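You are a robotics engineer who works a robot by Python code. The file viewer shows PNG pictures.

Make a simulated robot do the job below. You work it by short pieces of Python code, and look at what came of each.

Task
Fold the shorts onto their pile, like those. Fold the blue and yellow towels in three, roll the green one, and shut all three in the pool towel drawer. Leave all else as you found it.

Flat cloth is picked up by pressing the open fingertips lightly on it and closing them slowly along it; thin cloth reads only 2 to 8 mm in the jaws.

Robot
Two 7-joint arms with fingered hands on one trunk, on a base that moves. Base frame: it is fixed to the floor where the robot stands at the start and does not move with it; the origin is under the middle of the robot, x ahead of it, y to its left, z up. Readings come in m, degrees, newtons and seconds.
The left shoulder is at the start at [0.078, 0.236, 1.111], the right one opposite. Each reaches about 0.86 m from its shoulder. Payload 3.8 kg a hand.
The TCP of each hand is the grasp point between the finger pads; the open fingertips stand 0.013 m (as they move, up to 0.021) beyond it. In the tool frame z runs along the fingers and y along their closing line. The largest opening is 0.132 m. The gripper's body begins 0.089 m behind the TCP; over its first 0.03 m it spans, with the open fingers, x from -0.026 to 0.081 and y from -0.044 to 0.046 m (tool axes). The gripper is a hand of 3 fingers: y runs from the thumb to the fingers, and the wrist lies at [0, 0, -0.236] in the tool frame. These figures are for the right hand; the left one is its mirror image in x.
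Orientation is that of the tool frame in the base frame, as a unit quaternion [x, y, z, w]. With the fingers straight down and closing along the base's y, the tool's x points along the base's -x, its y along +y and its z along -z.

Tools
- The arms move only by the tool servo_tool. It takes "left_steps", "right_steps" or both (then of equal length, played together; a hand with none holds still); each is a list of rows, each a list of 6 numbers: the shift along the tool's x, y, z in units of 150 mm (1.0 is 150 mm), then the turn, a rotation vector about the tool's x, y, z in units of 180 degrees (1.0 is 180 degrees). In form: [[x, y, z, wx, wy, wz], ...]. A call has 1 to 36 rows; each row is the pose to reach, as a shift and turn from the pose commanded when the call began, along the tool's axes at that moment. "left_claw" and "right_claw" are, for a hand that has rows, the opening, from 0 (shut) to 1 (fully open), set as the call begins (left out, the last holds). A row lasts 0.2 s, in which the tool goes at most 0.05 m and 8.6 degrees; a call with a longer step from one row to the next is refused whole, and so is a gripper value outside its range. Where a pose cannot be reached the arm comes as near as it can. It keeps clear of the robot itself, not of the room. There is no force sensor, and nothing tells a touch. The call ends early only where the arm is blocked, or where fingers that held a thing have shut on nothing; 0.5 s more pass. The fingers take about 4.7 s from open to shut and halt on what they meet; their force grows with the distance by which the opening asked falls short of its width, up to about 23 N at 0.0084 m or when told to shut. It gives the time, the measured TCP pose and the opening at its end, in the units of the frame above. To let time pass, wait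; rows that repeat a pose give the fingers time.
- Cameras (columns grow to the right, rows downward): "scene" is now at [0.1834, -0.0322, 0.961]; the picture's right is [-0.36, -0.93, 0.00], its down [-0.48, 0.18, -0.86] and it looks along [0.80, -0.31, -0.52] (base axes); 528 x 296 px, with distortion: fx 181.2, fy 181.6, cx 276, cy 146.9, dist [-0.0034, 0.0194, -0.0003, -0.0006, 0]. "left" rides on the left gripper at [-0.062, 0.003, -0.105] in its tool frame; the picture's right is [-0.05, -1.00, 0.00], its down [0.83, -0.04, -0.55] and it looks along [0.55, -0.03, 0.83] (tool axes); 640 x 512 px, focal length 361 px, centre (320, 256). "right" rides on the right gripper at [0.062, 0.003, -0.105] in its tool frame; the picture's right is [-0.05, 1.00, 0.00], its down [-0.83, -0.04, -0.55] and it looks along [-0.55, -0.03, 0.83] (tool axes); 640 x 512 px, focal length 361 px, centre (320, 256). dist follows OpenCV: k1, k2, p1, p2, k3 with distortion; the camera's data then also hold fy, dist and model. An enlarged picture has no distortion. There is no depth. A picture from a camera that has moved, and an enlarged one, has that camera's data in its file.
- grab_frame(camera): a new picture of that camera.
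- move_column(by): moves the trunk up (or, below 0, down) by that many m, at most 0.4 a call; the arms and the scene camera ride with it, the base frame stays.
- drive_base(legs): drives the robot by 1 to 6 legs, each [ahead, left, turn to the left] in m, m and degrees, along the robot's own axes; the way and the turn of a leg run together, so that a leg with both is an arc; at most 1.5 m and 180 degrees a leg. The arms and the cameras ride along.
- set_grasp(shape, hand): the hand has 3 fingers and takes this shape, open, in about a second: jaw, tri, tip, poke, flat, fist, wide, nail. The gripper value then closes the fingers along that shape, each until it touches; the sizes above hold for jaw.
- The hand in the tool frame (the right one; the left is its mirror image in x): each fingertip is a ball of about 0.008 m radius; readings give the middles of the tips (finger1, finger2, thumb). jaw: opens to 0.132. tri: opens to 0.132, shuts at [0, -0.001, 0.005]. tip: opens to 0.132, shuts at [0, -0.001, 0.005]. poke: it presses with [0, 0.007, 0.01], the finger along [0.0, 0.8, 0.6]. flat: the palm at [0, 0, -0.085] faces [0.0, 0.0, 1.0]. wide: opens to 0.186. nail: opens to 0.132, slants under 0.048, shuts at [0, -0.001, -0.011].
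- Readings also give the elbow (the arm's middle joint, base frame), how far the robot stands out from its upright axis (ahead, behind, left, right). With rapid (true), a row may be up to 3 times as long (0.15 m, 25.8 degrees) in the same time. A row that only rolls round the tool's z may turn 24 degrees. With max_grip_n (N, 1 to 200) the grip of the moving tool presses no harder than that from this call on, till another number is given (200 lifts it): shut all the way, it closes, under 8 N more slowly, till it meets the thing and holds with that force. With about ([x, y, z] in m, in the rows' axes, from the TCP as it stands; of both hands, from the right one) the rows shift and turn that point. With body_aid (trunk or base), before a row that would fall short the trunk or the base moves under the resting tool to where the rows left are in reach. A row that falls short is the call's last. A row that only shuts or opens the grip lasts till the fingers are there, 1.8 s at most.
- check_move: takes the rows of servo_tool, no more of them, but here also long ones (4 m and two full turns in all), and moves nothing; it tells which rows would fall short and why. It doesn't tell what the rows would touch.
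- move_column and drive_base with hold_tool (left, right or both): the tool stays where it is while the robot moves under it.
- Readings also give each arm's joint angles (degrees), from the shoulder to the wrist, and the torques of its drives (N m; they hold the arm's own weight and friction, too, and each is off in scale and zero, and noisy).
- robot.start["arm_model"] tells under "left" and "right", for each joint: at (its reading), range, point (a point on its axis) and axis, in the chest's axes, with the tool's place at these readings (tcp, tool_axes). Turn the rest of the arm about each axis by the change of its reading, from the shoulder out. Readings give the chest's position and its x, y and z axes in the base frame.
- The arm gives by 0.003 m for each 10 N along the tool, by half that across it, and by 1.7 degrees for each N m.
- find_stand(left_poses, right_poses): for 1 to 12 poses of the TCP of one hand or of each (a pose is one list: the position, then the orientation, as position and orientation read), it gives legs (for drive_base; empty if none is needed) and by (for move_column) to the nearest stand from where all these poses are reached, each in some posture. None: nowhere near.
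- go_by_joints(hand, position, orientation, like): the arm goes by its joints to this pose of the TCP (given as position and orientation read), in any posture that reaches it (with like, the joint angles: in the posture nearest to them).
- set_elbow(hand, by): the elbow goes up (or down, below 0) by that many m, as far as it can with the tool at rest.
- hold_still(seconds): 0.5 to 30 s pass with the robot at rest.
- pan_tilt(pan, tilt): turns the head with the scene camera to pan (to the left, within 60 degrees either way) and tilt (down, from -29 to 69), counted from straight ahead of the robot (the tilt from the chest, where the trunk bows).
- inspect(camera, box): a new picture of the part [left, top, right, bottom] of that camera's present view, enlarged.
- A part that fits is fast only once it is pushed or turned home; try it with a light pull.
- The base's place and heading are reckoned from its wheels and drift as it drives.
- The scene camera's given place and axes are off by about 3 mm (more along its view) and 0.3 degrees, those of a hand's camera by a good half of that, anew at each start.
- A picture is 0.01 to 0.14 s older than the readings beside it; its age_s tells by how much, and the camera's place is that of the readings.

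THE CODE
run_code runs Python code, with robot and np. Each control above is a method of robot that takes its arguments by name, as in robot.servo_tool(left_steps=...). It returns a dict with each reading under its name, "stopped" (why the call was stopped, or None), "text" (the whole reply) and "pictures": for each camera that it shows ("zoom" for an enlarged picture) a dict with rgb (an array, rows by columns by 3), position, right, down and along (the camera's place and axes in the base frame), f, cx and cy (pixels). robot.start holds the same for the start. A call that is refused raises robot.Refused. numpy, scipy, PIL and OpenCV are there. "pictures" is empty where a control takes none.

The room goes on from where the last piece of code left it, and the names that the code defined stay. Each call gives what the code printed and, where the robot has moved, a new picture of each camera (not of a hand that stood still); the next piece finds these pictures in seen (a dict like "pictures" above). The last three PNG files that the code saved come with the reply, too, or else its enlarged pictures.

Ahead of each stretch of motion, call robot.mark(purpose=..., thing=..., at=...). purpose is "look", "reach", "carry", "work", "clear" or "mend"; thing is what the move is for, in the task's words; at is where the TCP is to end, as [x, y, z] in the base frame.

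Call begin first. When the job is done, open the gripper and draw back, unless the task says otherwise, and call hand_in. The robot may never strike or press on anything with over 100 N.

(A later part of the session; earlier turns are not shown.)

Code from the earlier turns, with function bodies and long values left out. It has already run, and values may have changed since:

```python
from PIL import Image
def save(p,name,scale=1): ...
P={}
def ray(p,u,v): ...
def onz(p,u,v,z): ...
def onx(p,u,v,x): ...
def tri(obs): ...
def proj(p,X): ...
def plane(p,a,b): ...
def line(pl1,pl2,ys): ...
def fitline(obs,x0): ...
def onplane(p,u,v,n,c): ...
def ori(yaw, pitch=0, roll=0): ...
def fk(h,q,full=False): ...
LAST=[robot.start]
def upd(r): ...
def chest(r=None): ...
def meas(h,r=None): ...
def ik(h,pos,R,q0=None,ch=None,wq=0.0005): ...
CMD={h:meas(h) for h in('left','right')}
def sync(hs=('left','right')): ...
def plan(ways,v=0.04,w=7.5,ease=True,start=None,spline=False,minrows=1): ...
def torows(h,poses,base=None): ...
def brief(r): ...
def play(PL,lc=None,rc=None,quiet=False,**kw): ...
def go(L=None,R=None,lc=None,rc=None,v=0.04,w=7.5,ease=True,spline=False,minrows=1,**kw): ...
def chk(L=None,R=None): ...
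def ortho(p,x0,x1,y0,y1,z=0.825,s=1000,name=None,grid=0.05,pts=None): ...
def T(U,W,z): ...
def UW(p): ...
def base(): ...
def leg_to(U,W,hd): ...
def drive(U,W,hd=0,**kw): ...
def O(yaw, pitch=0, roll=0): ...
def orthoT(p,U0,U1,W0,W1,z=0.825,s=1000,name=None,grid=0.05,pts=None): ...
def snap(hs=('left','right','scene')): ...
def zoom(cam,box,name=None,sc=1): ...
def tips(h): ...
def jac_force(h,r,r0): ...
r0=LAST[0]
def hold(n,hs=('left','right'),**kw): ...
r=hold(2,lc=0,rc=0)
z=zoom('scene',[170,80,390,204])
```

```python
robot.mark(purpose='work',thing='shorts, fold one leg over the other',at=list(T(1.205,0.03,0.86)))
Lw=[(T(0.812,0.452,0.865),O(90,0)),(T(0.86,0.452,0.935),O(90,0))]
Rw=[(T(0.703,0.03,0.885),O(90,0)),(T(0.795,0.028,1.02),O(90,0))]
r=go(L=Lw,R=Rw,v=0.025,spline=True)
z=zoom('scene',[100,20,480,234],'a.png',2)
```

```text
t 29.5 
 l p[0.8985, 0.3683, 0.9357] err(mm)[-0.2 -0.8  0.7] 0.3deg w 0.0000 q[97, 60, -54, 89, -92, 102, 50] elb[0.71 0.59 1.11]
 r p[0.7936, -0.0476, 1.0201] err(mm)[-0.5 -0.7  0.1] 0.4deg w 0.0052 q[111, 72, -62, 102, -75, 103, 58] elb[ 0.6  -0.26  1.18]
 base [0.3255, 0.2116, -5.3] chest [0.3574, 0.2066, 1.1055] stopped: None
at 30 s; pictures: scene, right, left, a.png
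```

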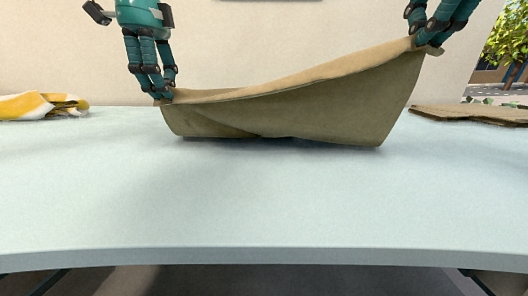

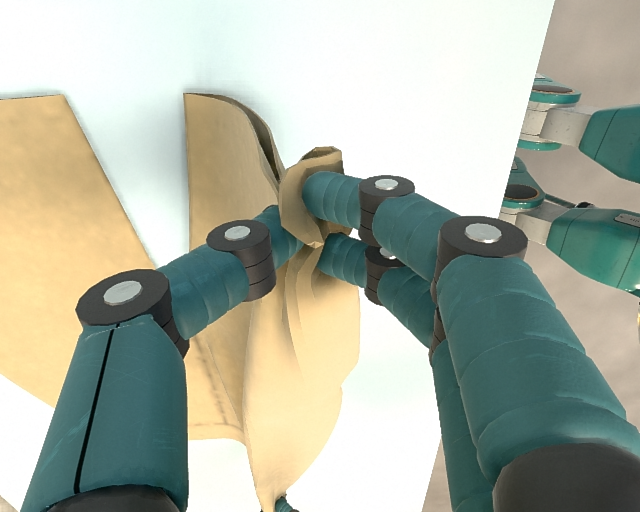

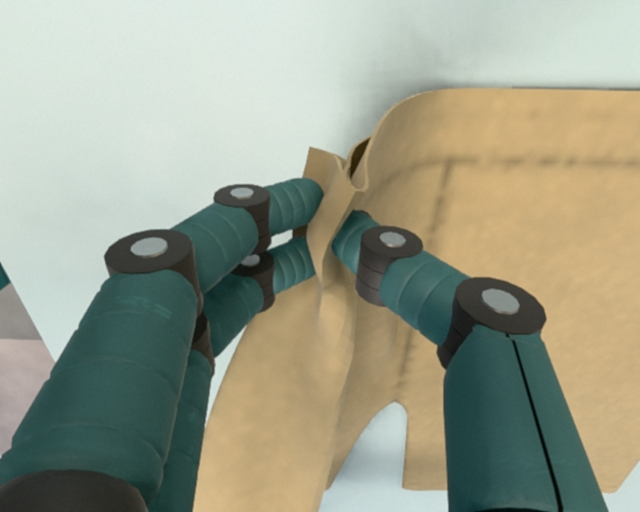

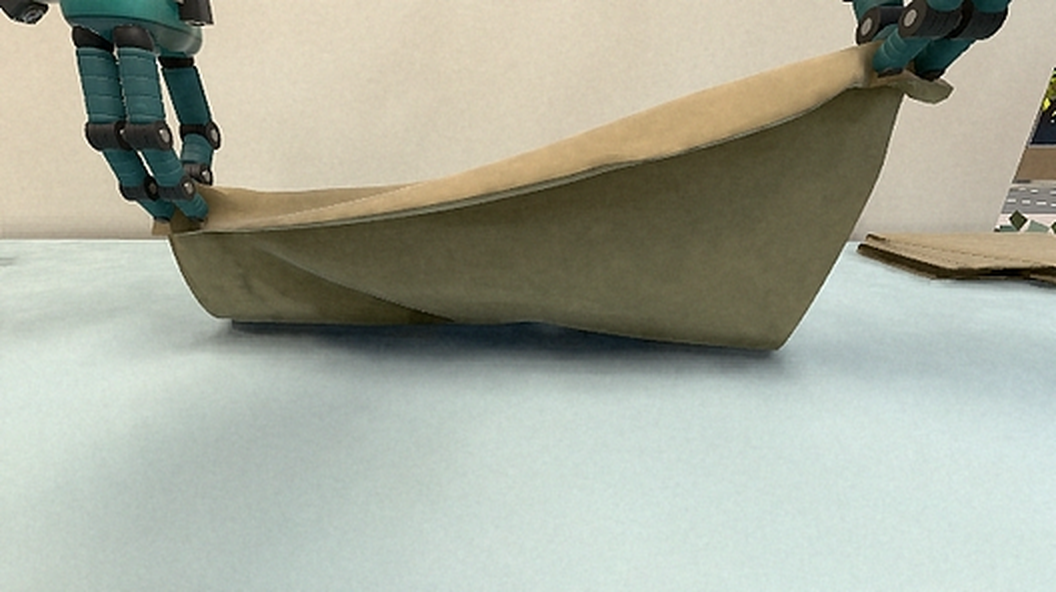

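```python
r=drive(0.455,0.24)
print(UW(CMD['left'][0]),UW(CMD['right'][0]))
snap(); save(P['scene'],'a.png',2)
```

```text
leg [ 0.151 -0.001 -0.1  ] took 2.4 now UW [0.4573 0.2387] hd 0.2 None chest [0.5072, 0.1907, 1.1054]
[1.0117 0.4485 0.9352] [0.9448 0.0252 1.0204]
at 32 s; pictures: scene, right, left, a.png
```

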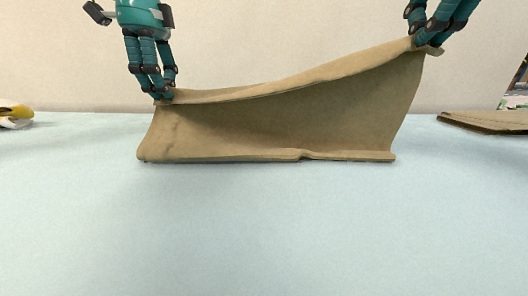

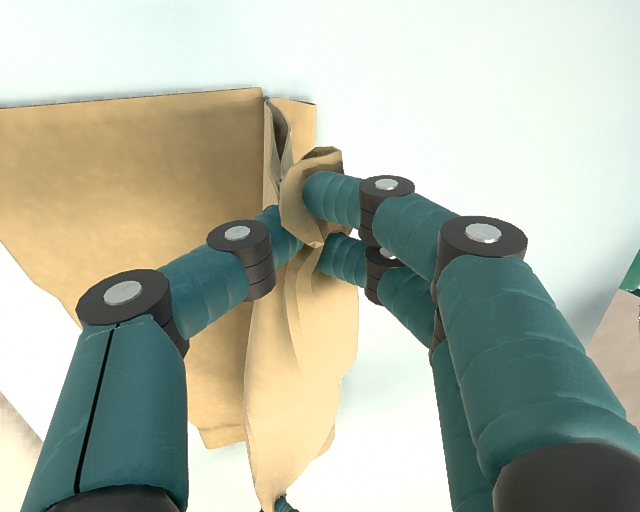

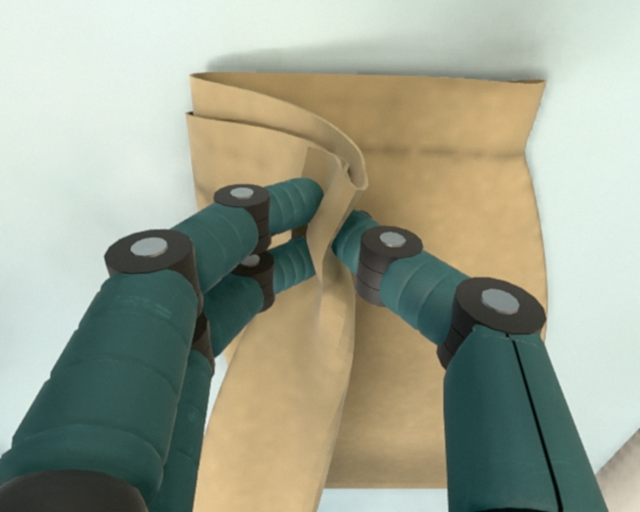

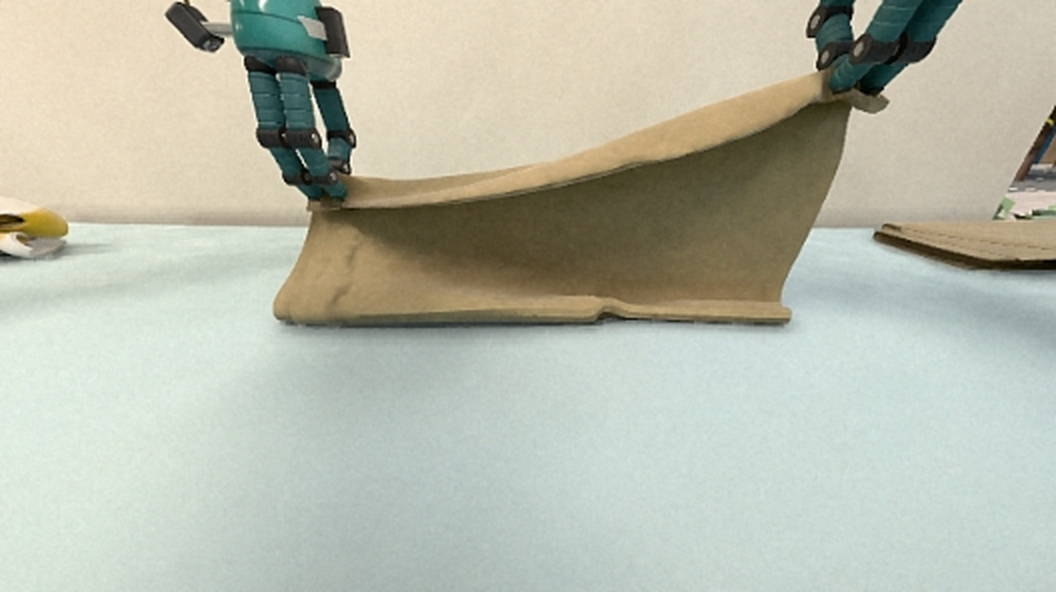

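```python
Lw=[(T(1.025,0.452,0.935),O(90,2)),(T(1.065,0.454,0.895),O(90,5)),(T(1.088,0.454,0.852),O(90,5))]
Rw=[(T(1.02,0.028,1.06),O(90,8)),(T(1.14,0.03,0.99),O(90,18)),(T(1.205,0.033,0.868),O(90,22))]
r=chk(L=Lw,R=Rw)
if 'every row' in r['text']:
    r=go(L=Lw,R=Rw,v=0.025,spline=True)
    z=zoom('scene',[130,70,430,238],'a.png',2)
```

```text
every row is in reach
left fingertips at the last pose, as now bent (base frame): [[1.122, 0.362, 0.845], [1.12, 0.338, 0.845], [1.137, 0.349, 0.848]]
right fingertips at the last pose, as now bent (base frame): [[1.201, -0.093, 0.863], [1.202, -0.069, 0.862], [1.216, -0.083, 0.87]]
t 37.0 
 l p[1.1263, 0.3492, 0.8516] err(mm)[ 0.4 -0.4 -0.4] 0.2deg w 0.0000 q[94, 52, -59, 72, -102, 90, 39] elb[0.87 0.54 1.07]
 r p[1.2026, -0.0812, 0.8665] err(mm)[-0.2 -0.7 -1.5] 0.4deg w 0.0052 q[102, 44, -69, 51, -105, 70, 31] elb[ 0.83 -0.17  1.09]
 base [0.478, 0.1945, -5.2] chest [0.5081, 0.1906, 1.1054] stopped: None
at 37 s; pictures: scene, right, left, a.png
```

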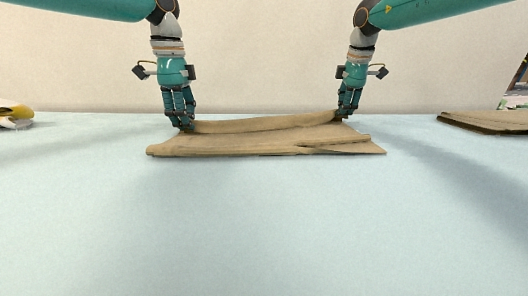

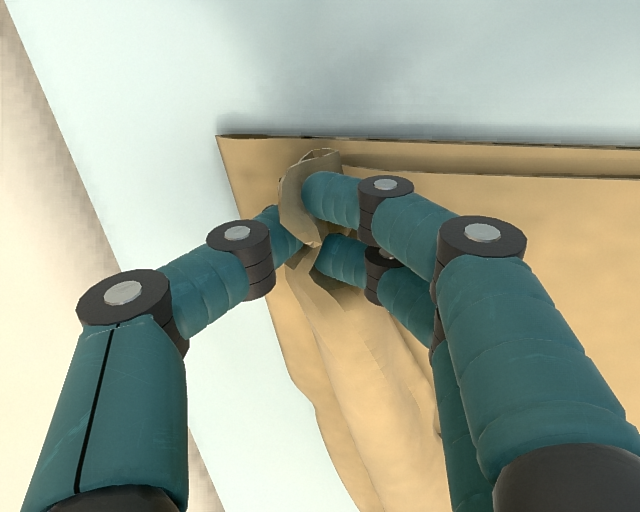

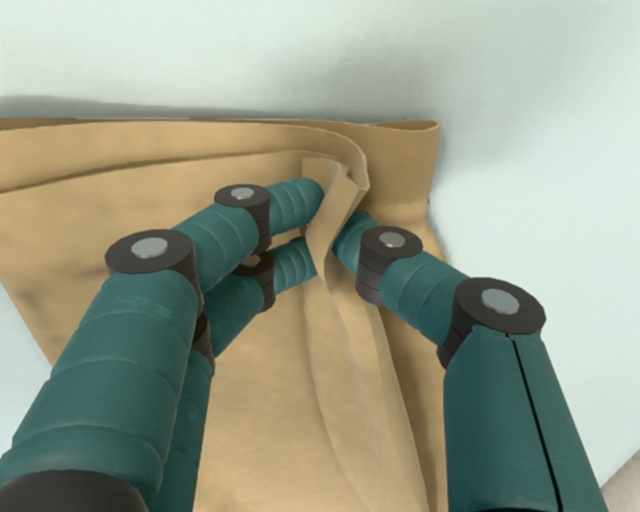

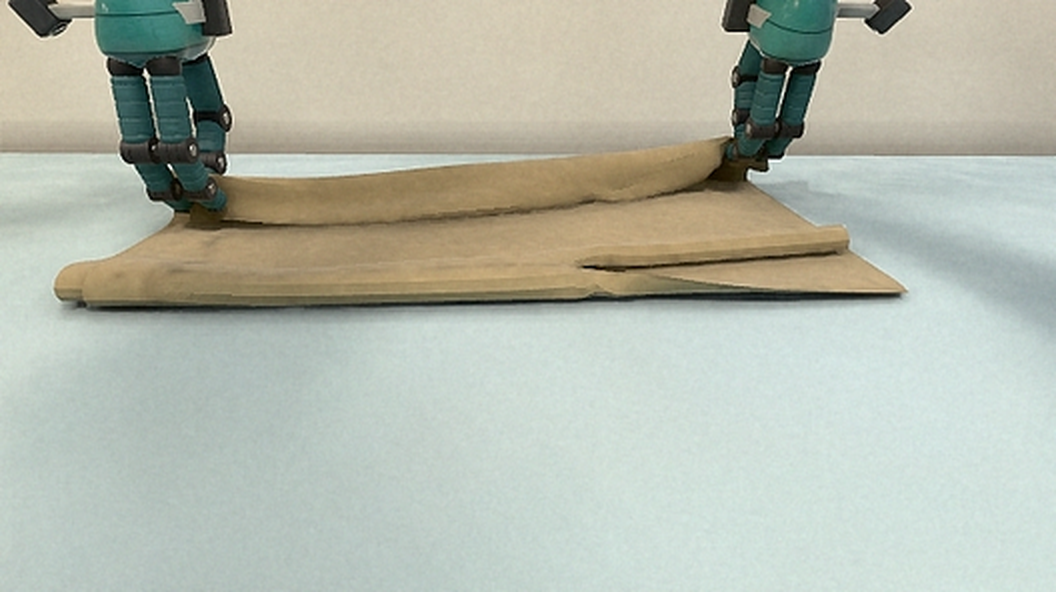

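```python
snap(); z=zoom('scene',[280,110,400,177],'c.png',2)
z=zoom('scene',[130,70,430,238])
orthoT(z,0.8,1.35,-0.1,0.6,z=0.826,name='a.png',s=1300)
a=orthoT(P['left'],0.85,1.35,0.15,0.55,z=0.826,s=1500); b=orthoT(P['right'],0.85,1.35,-0.1,0.3,z=0.826,s=1500)
def cat(ims,name):
    W=sum(i.width for i in ims);H=max(i.height for i in ims);o=Image.new('RGB',(W,H));x=0
    for i in ims:o.paste(i,(x,0));x+=i.width
    o.save(name)
cat([a,b],'b.png')
```

```text
at 37 s; pictures: c.png, a.png, b.png
```

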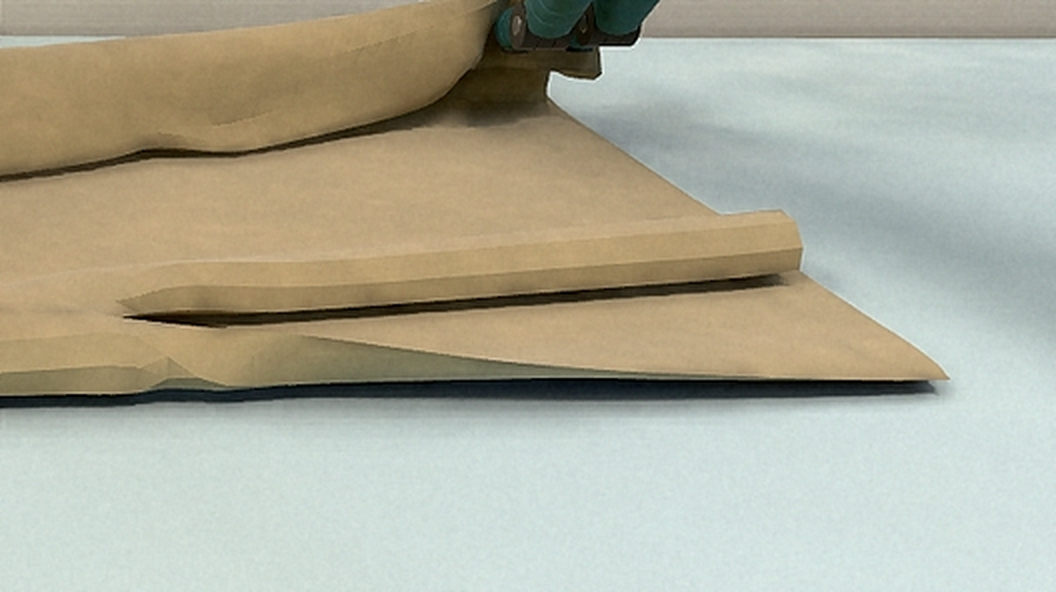

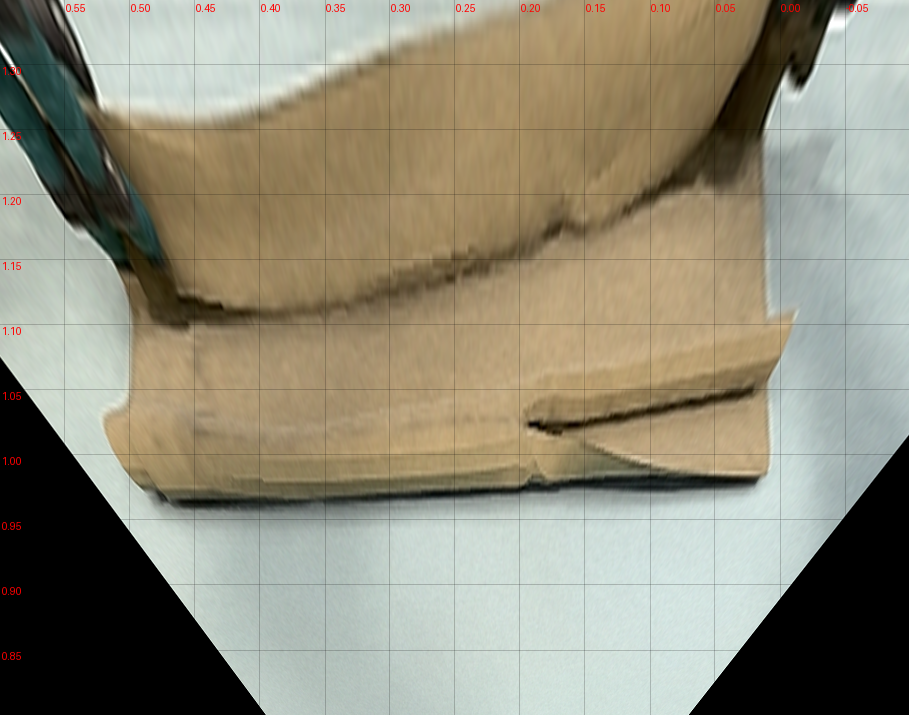

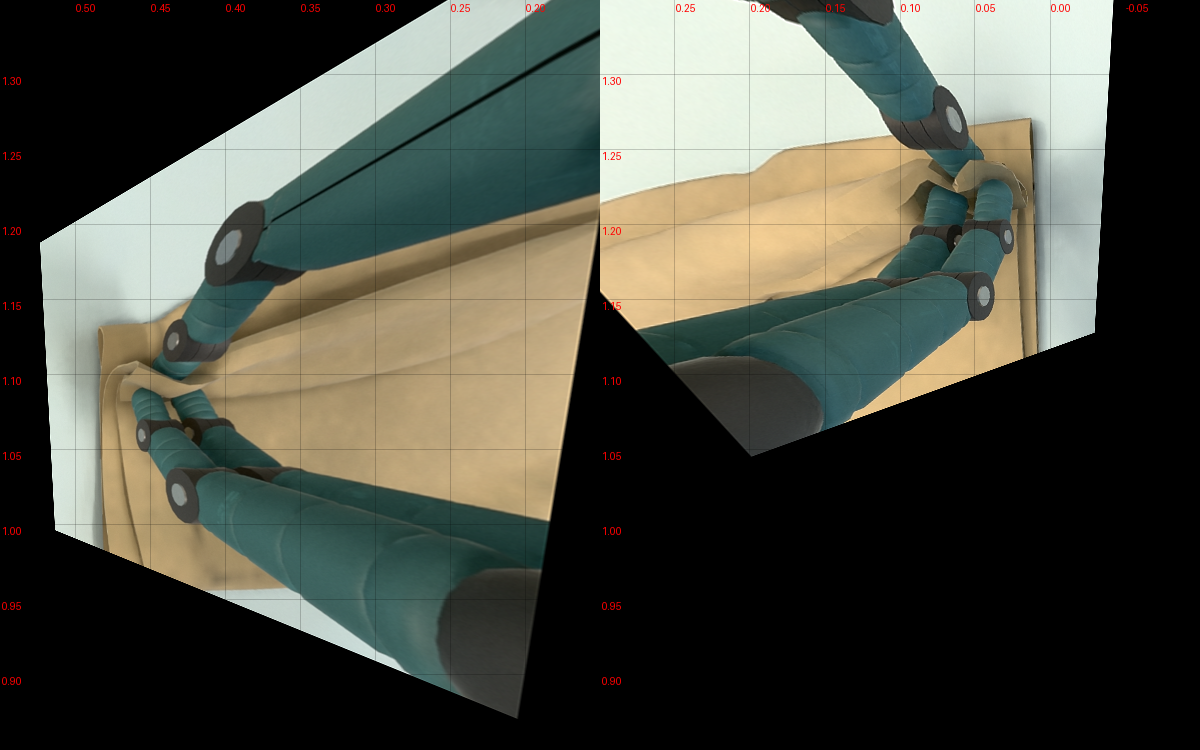

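```python
robot.mark(purpose='mend',thing='shorts, free the tucked inner edge of the leg',at=list(T(0.985,0.036,1.095)))
Lw=[(T(1.04,0.452,0.91),O(90,3)),(T(0.975,0.452,0.965),O(90,0))]
Rw=[(T(1.11,0.033,0.99),O(90,15)),(T(0.98,0.036,1.095),O(90,5))]
r=go(L=Lw,R=Rw,v=0.03,spline=True)
z=zoom('scene',[130,20,460,205],'a.png',2)
```

```text
t 40.1 
 l p[1.0138, 0.3583, 0.9643] err(mm)[ 0.6  0.1 -0.7] 0.3deg w 0.0000 q[100, 66, -56, 98, -85, 103, 55] elb[0.85 0.6  1.13]
 r p[0.9796, -0.0568, 1.0935] err(mm)[ 0.6 -0.4 -1.5] 0.2deg w 0.0049 q[126, 68, -70, 91, -74, 104, 54] elb[ 0.76 -0.25  1.23]
 base [0.4779, 0.1945, -5.2] chest [0.5087, 0.1904, 1.1034] stopped: None
at 40 s; pictures: scene, right, left, a.png
```

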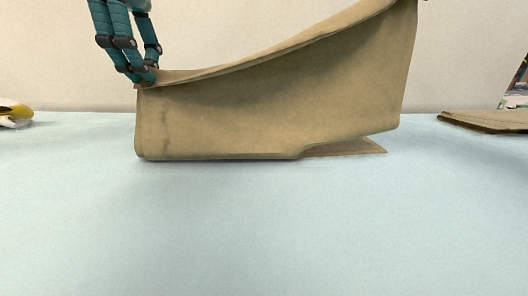

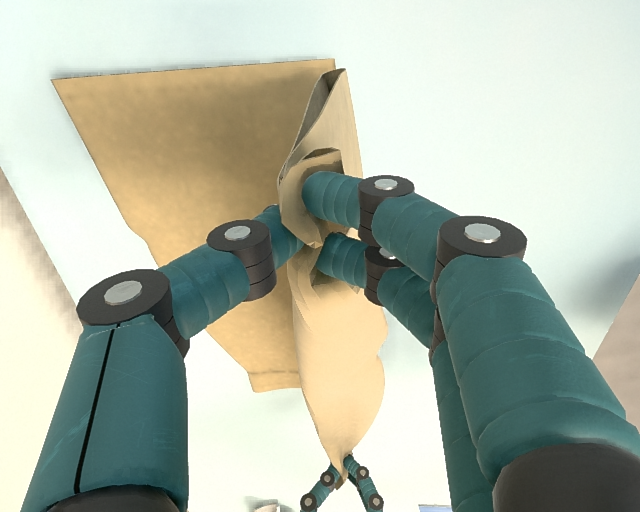

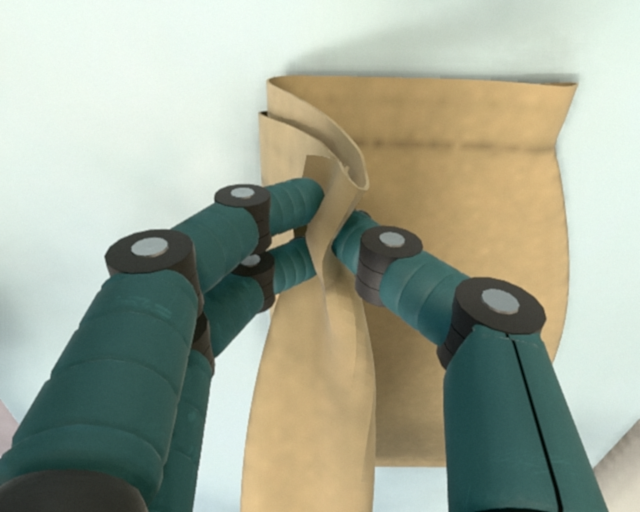

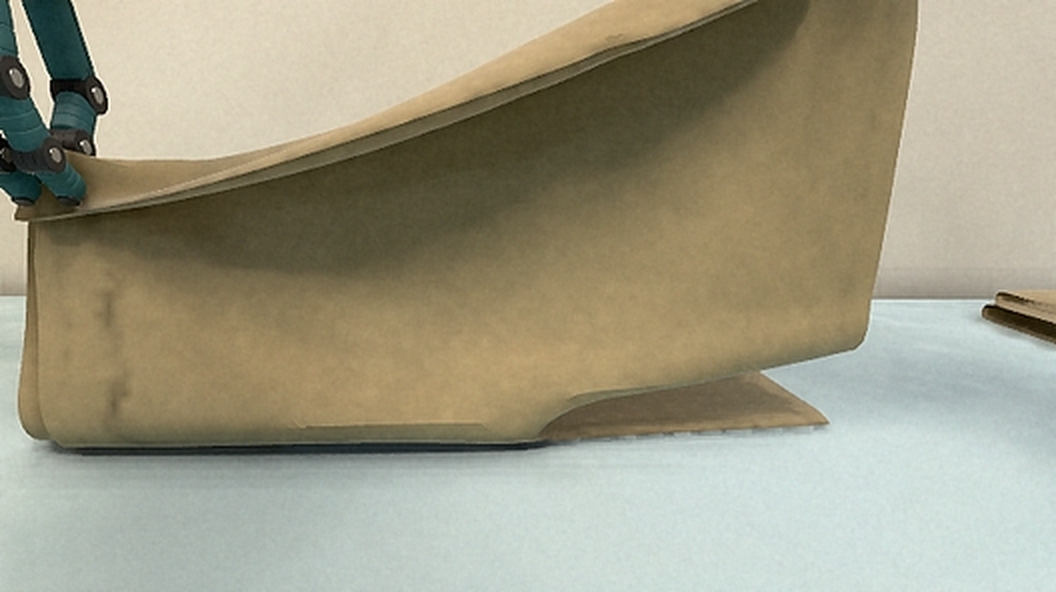

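```python
robot.mark(purpose='work',thing='shorts, lay one leg on the other',at=list(T(1.197,0.03,0.868)))
Lw=[(T(1.02,0.453,0.947),O(90,0)),(T(1.05,0.454,0.915),O(90,0)),(T(1.066,0.455,0.88),O(90,0)),(T(1.07,0.455,0.852),O(90,0))]
Rw=[(T(1.065,0.034,1.075),O(90,10)),(T(1.14,0.03,1.01),O(90,16)),(T(1.185,0.028,0.93),O(90,19)),(T(1.197,0.028,0.868),O(90,20))]
r=go(L=Lw,R=Rw,v=0.025,spline=True)
z=zoom('scene',[130,70,430,238],'a.png',2)
```

```text
t 43.9 
 l p[1.1093, 0.3511, 0.852] err(mm)[ 1.2 -1.2  0. ] 0.2deg w 0.0000 q[96, 52, -62, 71, -96, 92, 39] elb[0.88 0.54 1.08]
 r p[1.1949, -0.0849, 0.8669] err(mm)[ 0.6 -0.1 -1.1] 0.5deg w 0.0049 q[106, 45, -76, 51, -98, 70, 31] elb[ 0.83 -0.17  1.11]
 base [0.478, 0.1945, -5.2] chest [0.5086, 0.1905, 1.1038] stopped: None
at 44 s; pictures: scene, right, left, a.png
```

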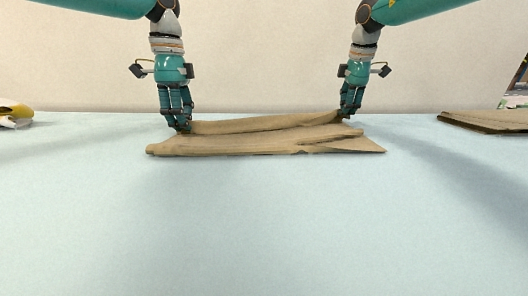

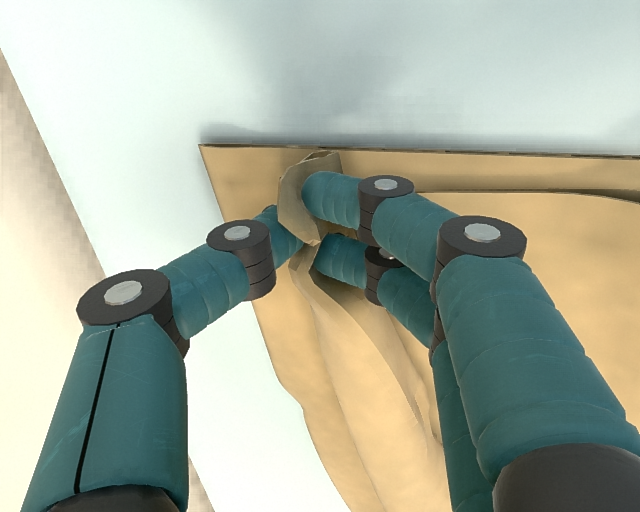

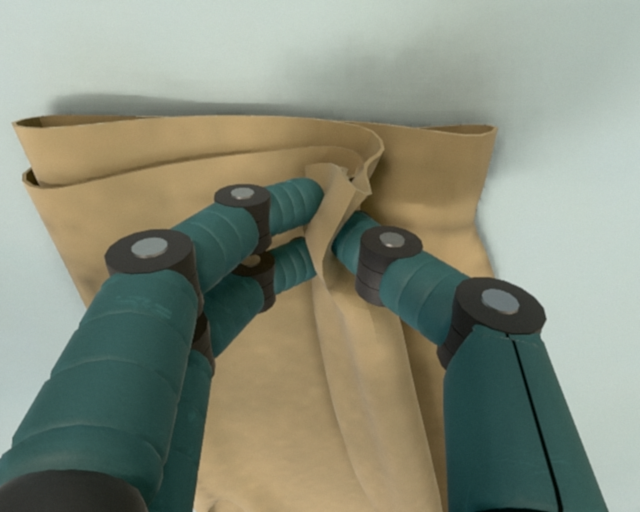

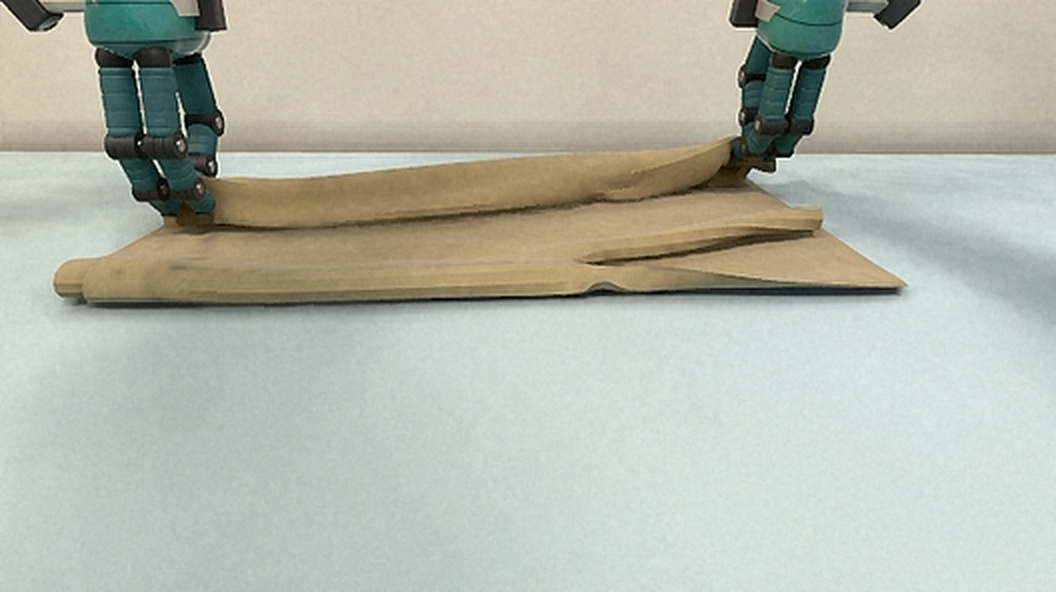

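```python
robot.mark(purpose='mend',thing='shorts, lay the inner edge of the leg flat',at=list(T(1.0,0.03,1.015)))
Lw=[(T(1.04,0.453,0.91),O(90,0)),(T(0.97,0.453,0.955),O(90,0)),(T(0.94,0.453,0.955),O(90,0)),(T(0.95,0.453,0.953),O(90,0)),(T(0.98,0.453,0.948),O(90,0))]
Rw=[(T(1.13,0.03,0.99),O(90,15)),(T(1.0,0.033,1.065),O(90,7)),(T(0.915,0.033,1.062),O(90,3)),(T(0.935,0.03,1.035),O(90,3)),(T(1.01,0.028,1.012),O(90,6))]
r=go(L=Lw,R=Rw,v=0.025,spline=True)
z=zoom('scene',[250,80,440,187],'a.png',2)
```

```text
t 48.9 
 l p[1.0189, 0.3582, 0.9476] err(mm)[ 0.6 -0.6 -0.4] 0.3deg w 0.0000 q[98, 65, -56, 97, -87, 102, 54] elb[0.85 0.6  1.12]
 r p[1.0087, -0.0671, 1.0113] err(mm)[ 0.5  0.1 -0.7] 0.5deg w 0.0046 q[116, 68, -71, 92, -81, 96, 52] elb[ 0.76 -0.26  1.19]
 base [0.478, 0.1945, -5.2] chest [0.5082, 0.1909, 1.1055] stopped: None
at 49 s; pictures: scene, right, left, a.png
```

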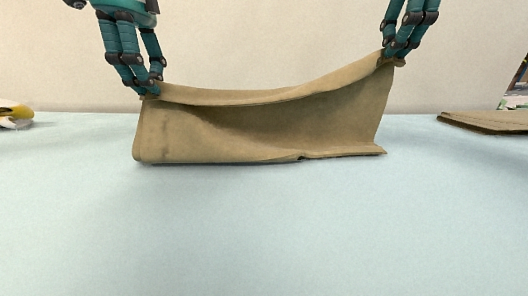

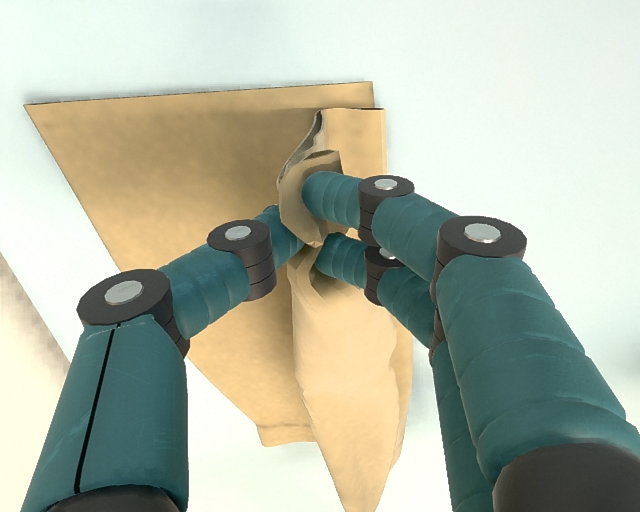

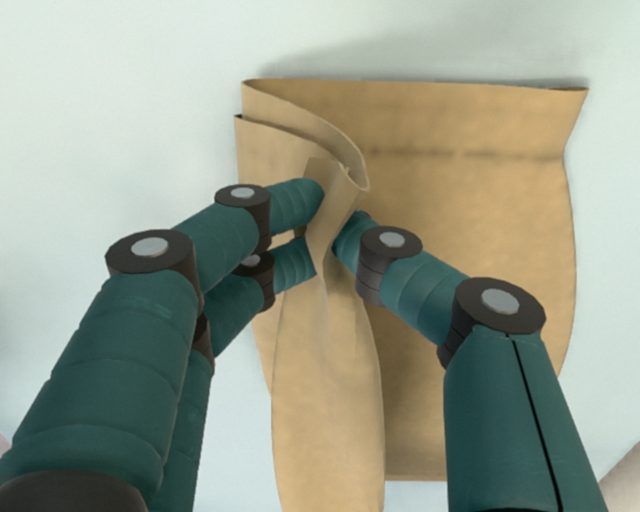

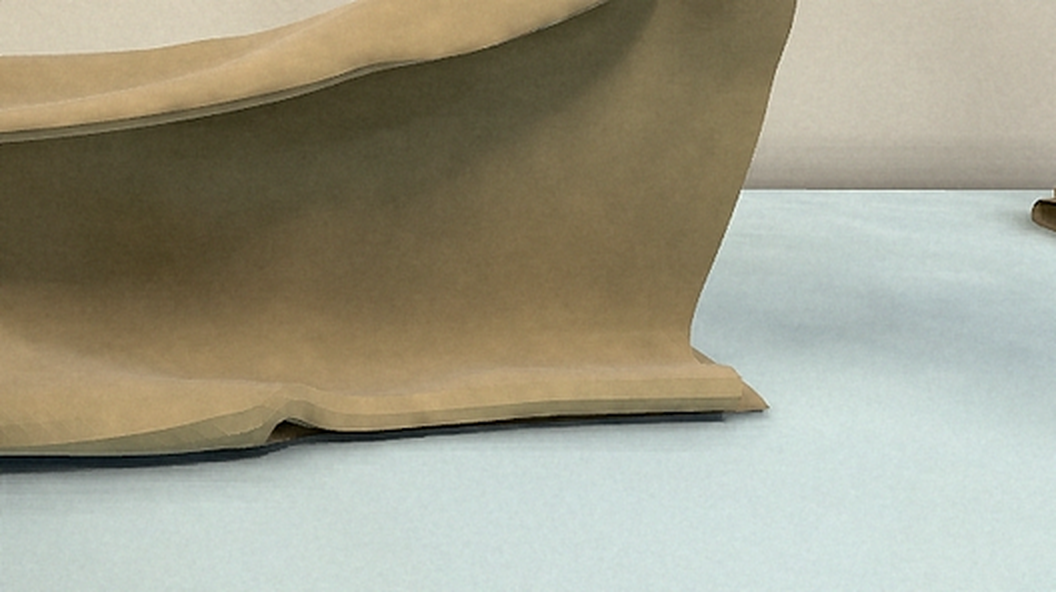

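```python
z=zoom('right',[300,60,420,156],'a.png',1.5); z=zoom('scene',[345,128,405,162],'b.png',2)
```

```text
at 50 s; pictures: a.png, b.png
```

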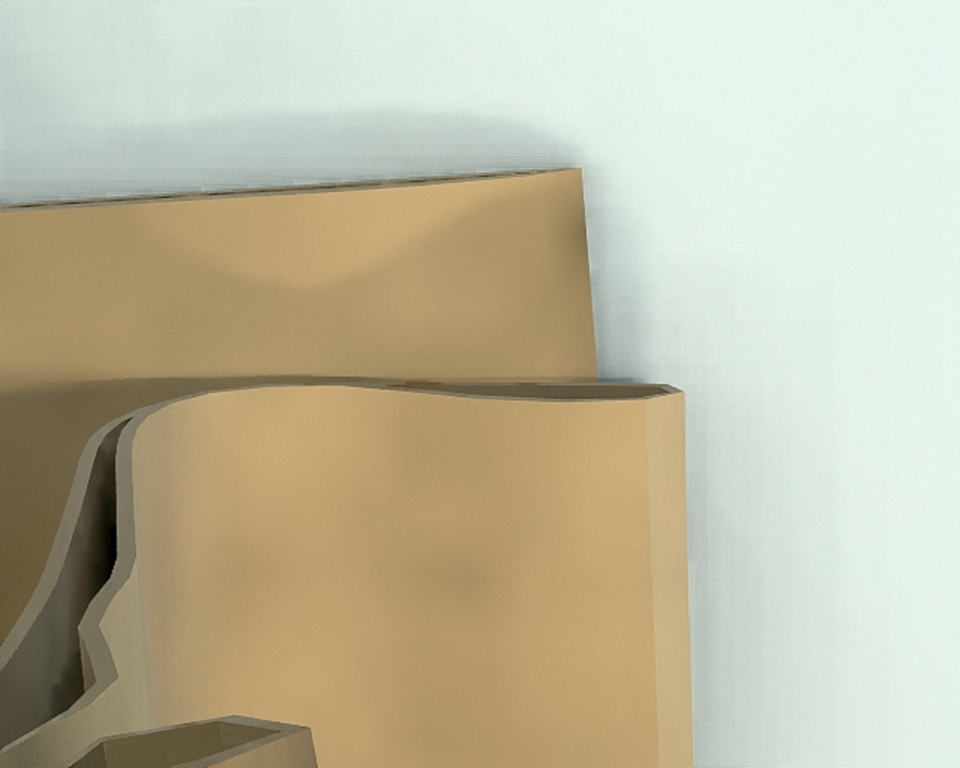

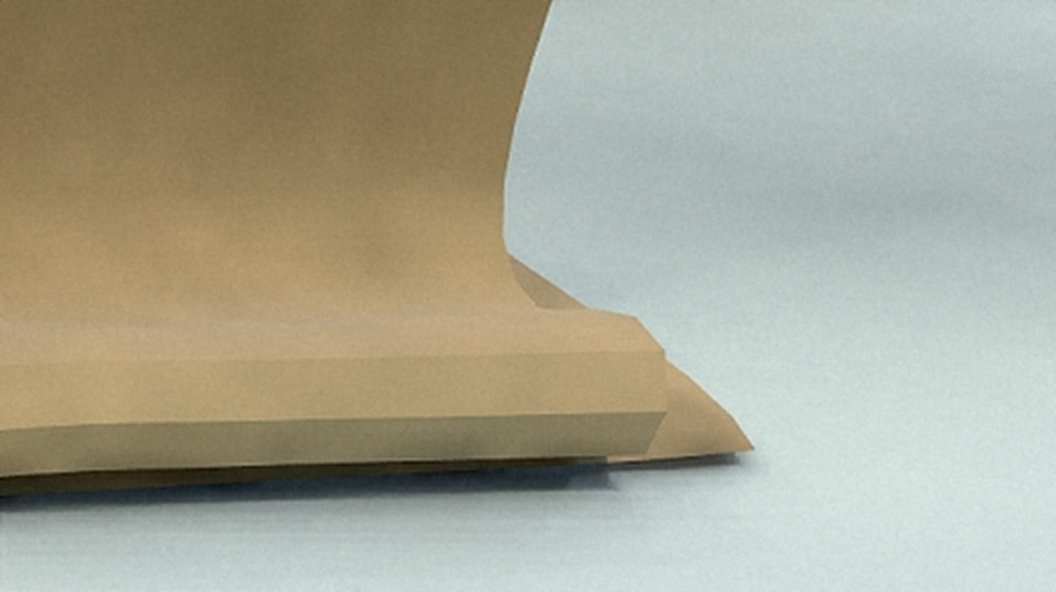

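```python
robot.mark(purpose='work',thing='shorts, lay one leg on the other',at=list(T(1.195,0.022,0.866)))
Lw=[(T(1.015,0.454,0.937),O(90,0)),(T(1.045,0.455,0.912),O(90,0)),(T(1.063,0.456,0.88),O(90,0)),(T(1.068,0.456,0.853),O(90,0))]
Rw=[(T(1.065,0.026,0.998),O(90,10)),(T(1.13,0.024,0.958),O(90,15)),(T(1.178,0.022,0.90),O(90,19)),(T(1.194,0.022,0.866),O(90,20))]
r=go(L=Lw,R=Rw,v=0.025,spline=True)
z=zoom('scene',[130,70,430,238],'a.png',2)
```

```text
t 52.5 
 l p[1.1072, 0.3516, 0.8538] err(mm)[ 1.  -1.9  0.8] 0.2deg w 0.0000 q[95, 52, -61, 72, -97, 93, 39] elb[0.88 0.54 1.08]
 r p[1.1908, -0.0896, 0.8647] err(mm)[ 0.   0.9 -1.3] 0.3deg w 0.0049 q[104, 46, -76, 53, -98, 69, 32] elb[ 0.83 -0.18  1.11]
 base [0.478, 0.1945, -5.2] chest [0.5077, 0.1906, 1.1062] stopped: None
at 53 s; pictures: scene, right, left, a.png
```

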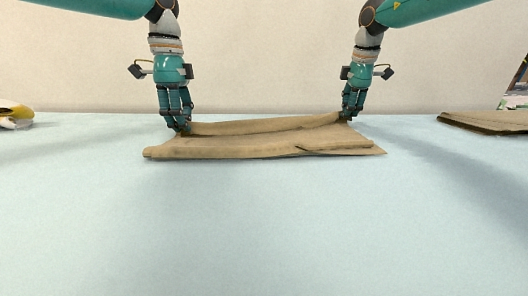

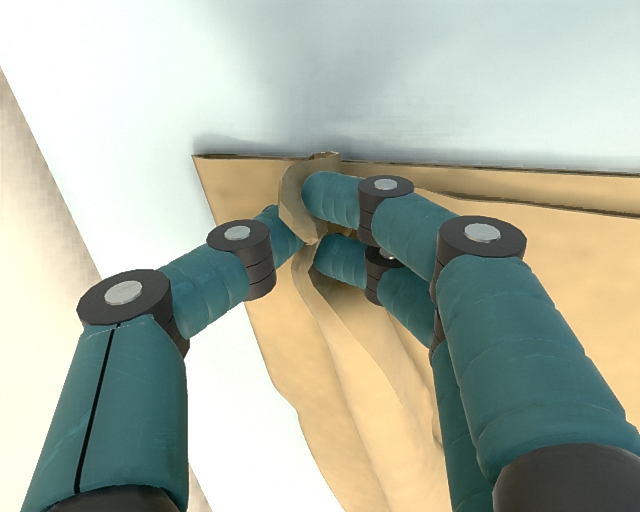

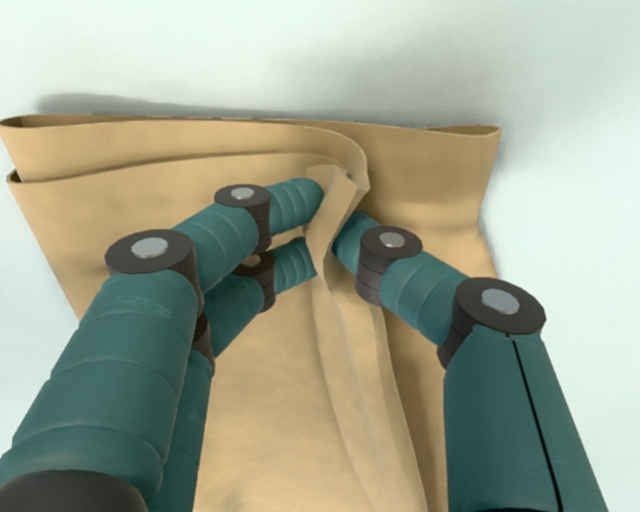

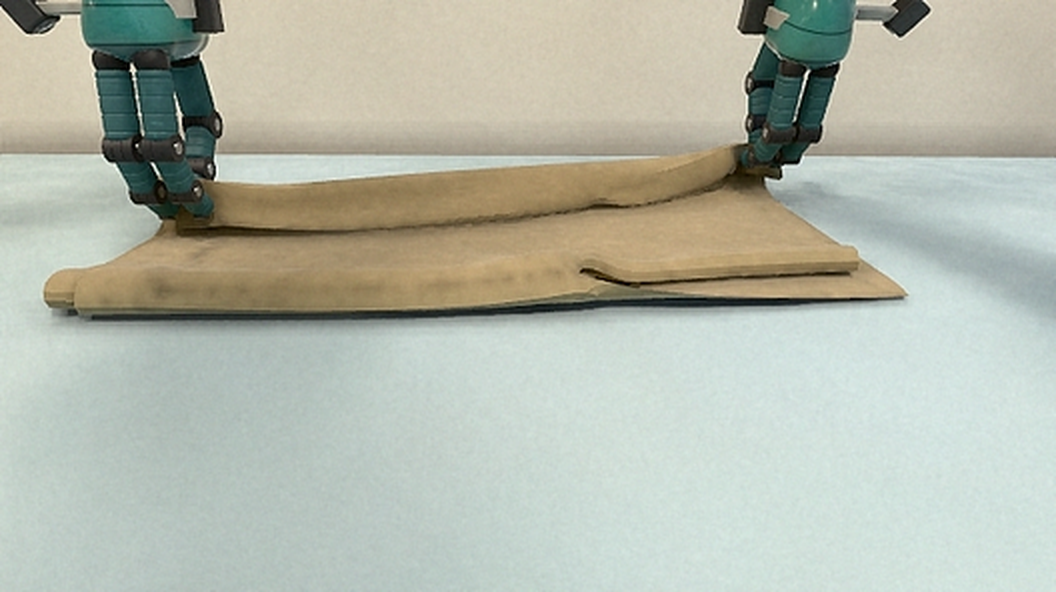

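```python
robot.mark(purpose='clear',thing='shorts, let the folded edge fall flat',at=list(T(1.225,0.022,0.876)))
r=go(L=(T(1.10,0.456,0.853),O(90,0)),R=(T(1.225,0.022,0.874),O(90,26)),lc=0.42,rc=0.40,minrows=10,ease=False)
z=zoom('scene',[130,70,430,238],'a.png',2)
```

```text
t 55.0 
 l p[1.1385, 0.3504, 0.8526] err(mm)[ 0.5 -0.1 -0.4] 0.2deg w 0.0554 q[98, 47, -62, 59, -98, 92, 32] elb[0.89 0.51 1.08]
 r p[1.2221, -0.0943, 0.8735] err(mm)[ 0.5 -0.9 -0.5] 0.4deg w 0.0531 q[105, 44, -76, 48, -100, 63, 30] elb[ 0.83 -0.17  1.11]
 base [0.4779, 0.1945, -5.2] chest [0.5076, 0.1905, 1.1062] stopped: None
at 55 s; pictures: scene, right, left, a.png
```

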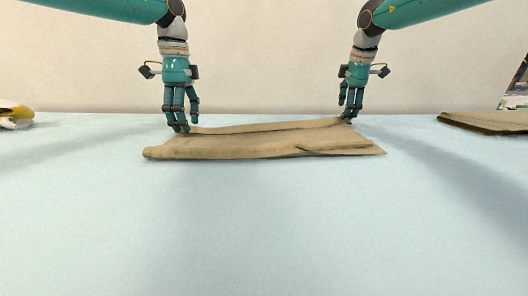

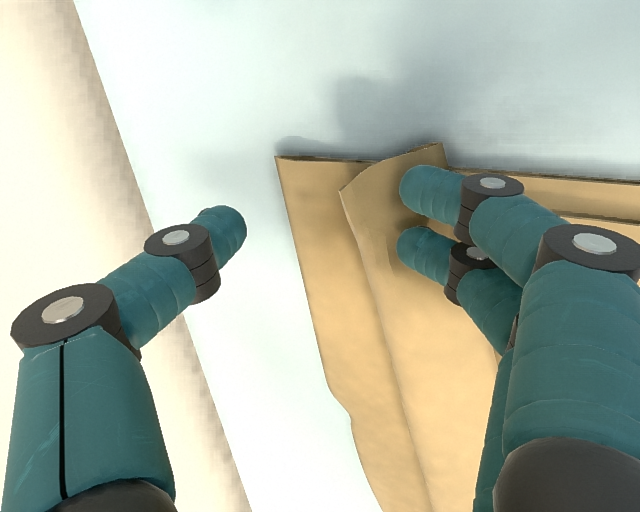

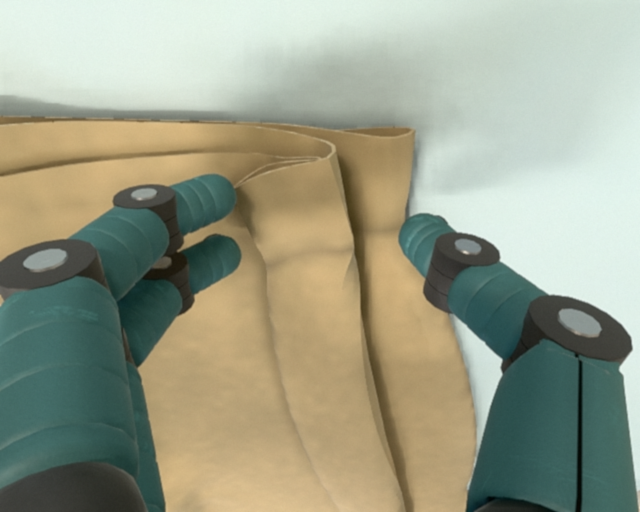

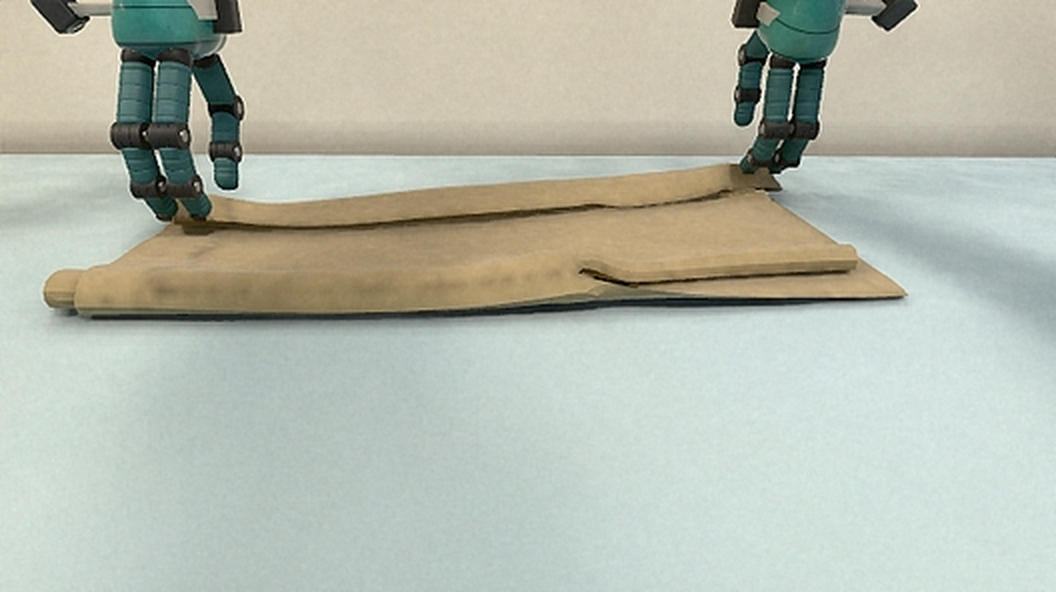

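```python
Lw=[(T(1.103,0.456,0.847),O(90,0)),(T(1.14,0.456,0.847),O(90,4)),(T(1.178,0.456,0.853),O(90,12))]
Rw=[(T(1.228,0.022,0.869),O(90,27)),(T(1.252,0.022,0.872),O(90,32)),(T(1.278,0.022,0.877),O(90,38))]
r=chk(L=Lw,R=Rw)
if 'every row' in r['text']:
    robot.mark(purpose='work',thing='shorts, brush the turned edge flat',at=list(Lw[-1][0]))
    r=go(L=Lw,R=Rw,v=0.012,spline=True)
    z=zoom('scene',[130,70,430,238],'a.png',2)
```

```text
every row is in reach
left fingertips at the last pose, as now bent (base frame): [[1.183, 0.358, 0.84], [1.181, 0.334, 0.84], [1.253, 0.34, 0.857]]
right fingertips at the last pose, as now bent (base frame): [[1.25, -0.109, 0.852], [1.252, -0.085, 0.852], [1.304, -0.102, 0.895]]
t 57.2 
 l p[1.2156, 0.3429, 0.8526] err(mm)[-0.1 -0.2 -0.4] 0.3deg w 0.0554 q[101, 40, -63, 44, -104, 80, 24] elb[0.89 0.47 1.08]
 r p[1.2751, -0.0996, 0.8763] err(mm)[ 0.7 -1.2 -0.7] 0.3deg w 0.0531 q[104, 40, -77, 40, -106, 50, 30] elb[ 0.84 -0.15  1.09]
 base [0.478, 0.1945, -5.2] chest [0.5077, 0.1906, 1.1062] stopped: None
at 57 s; pictures: scene, right, left, a.png
```

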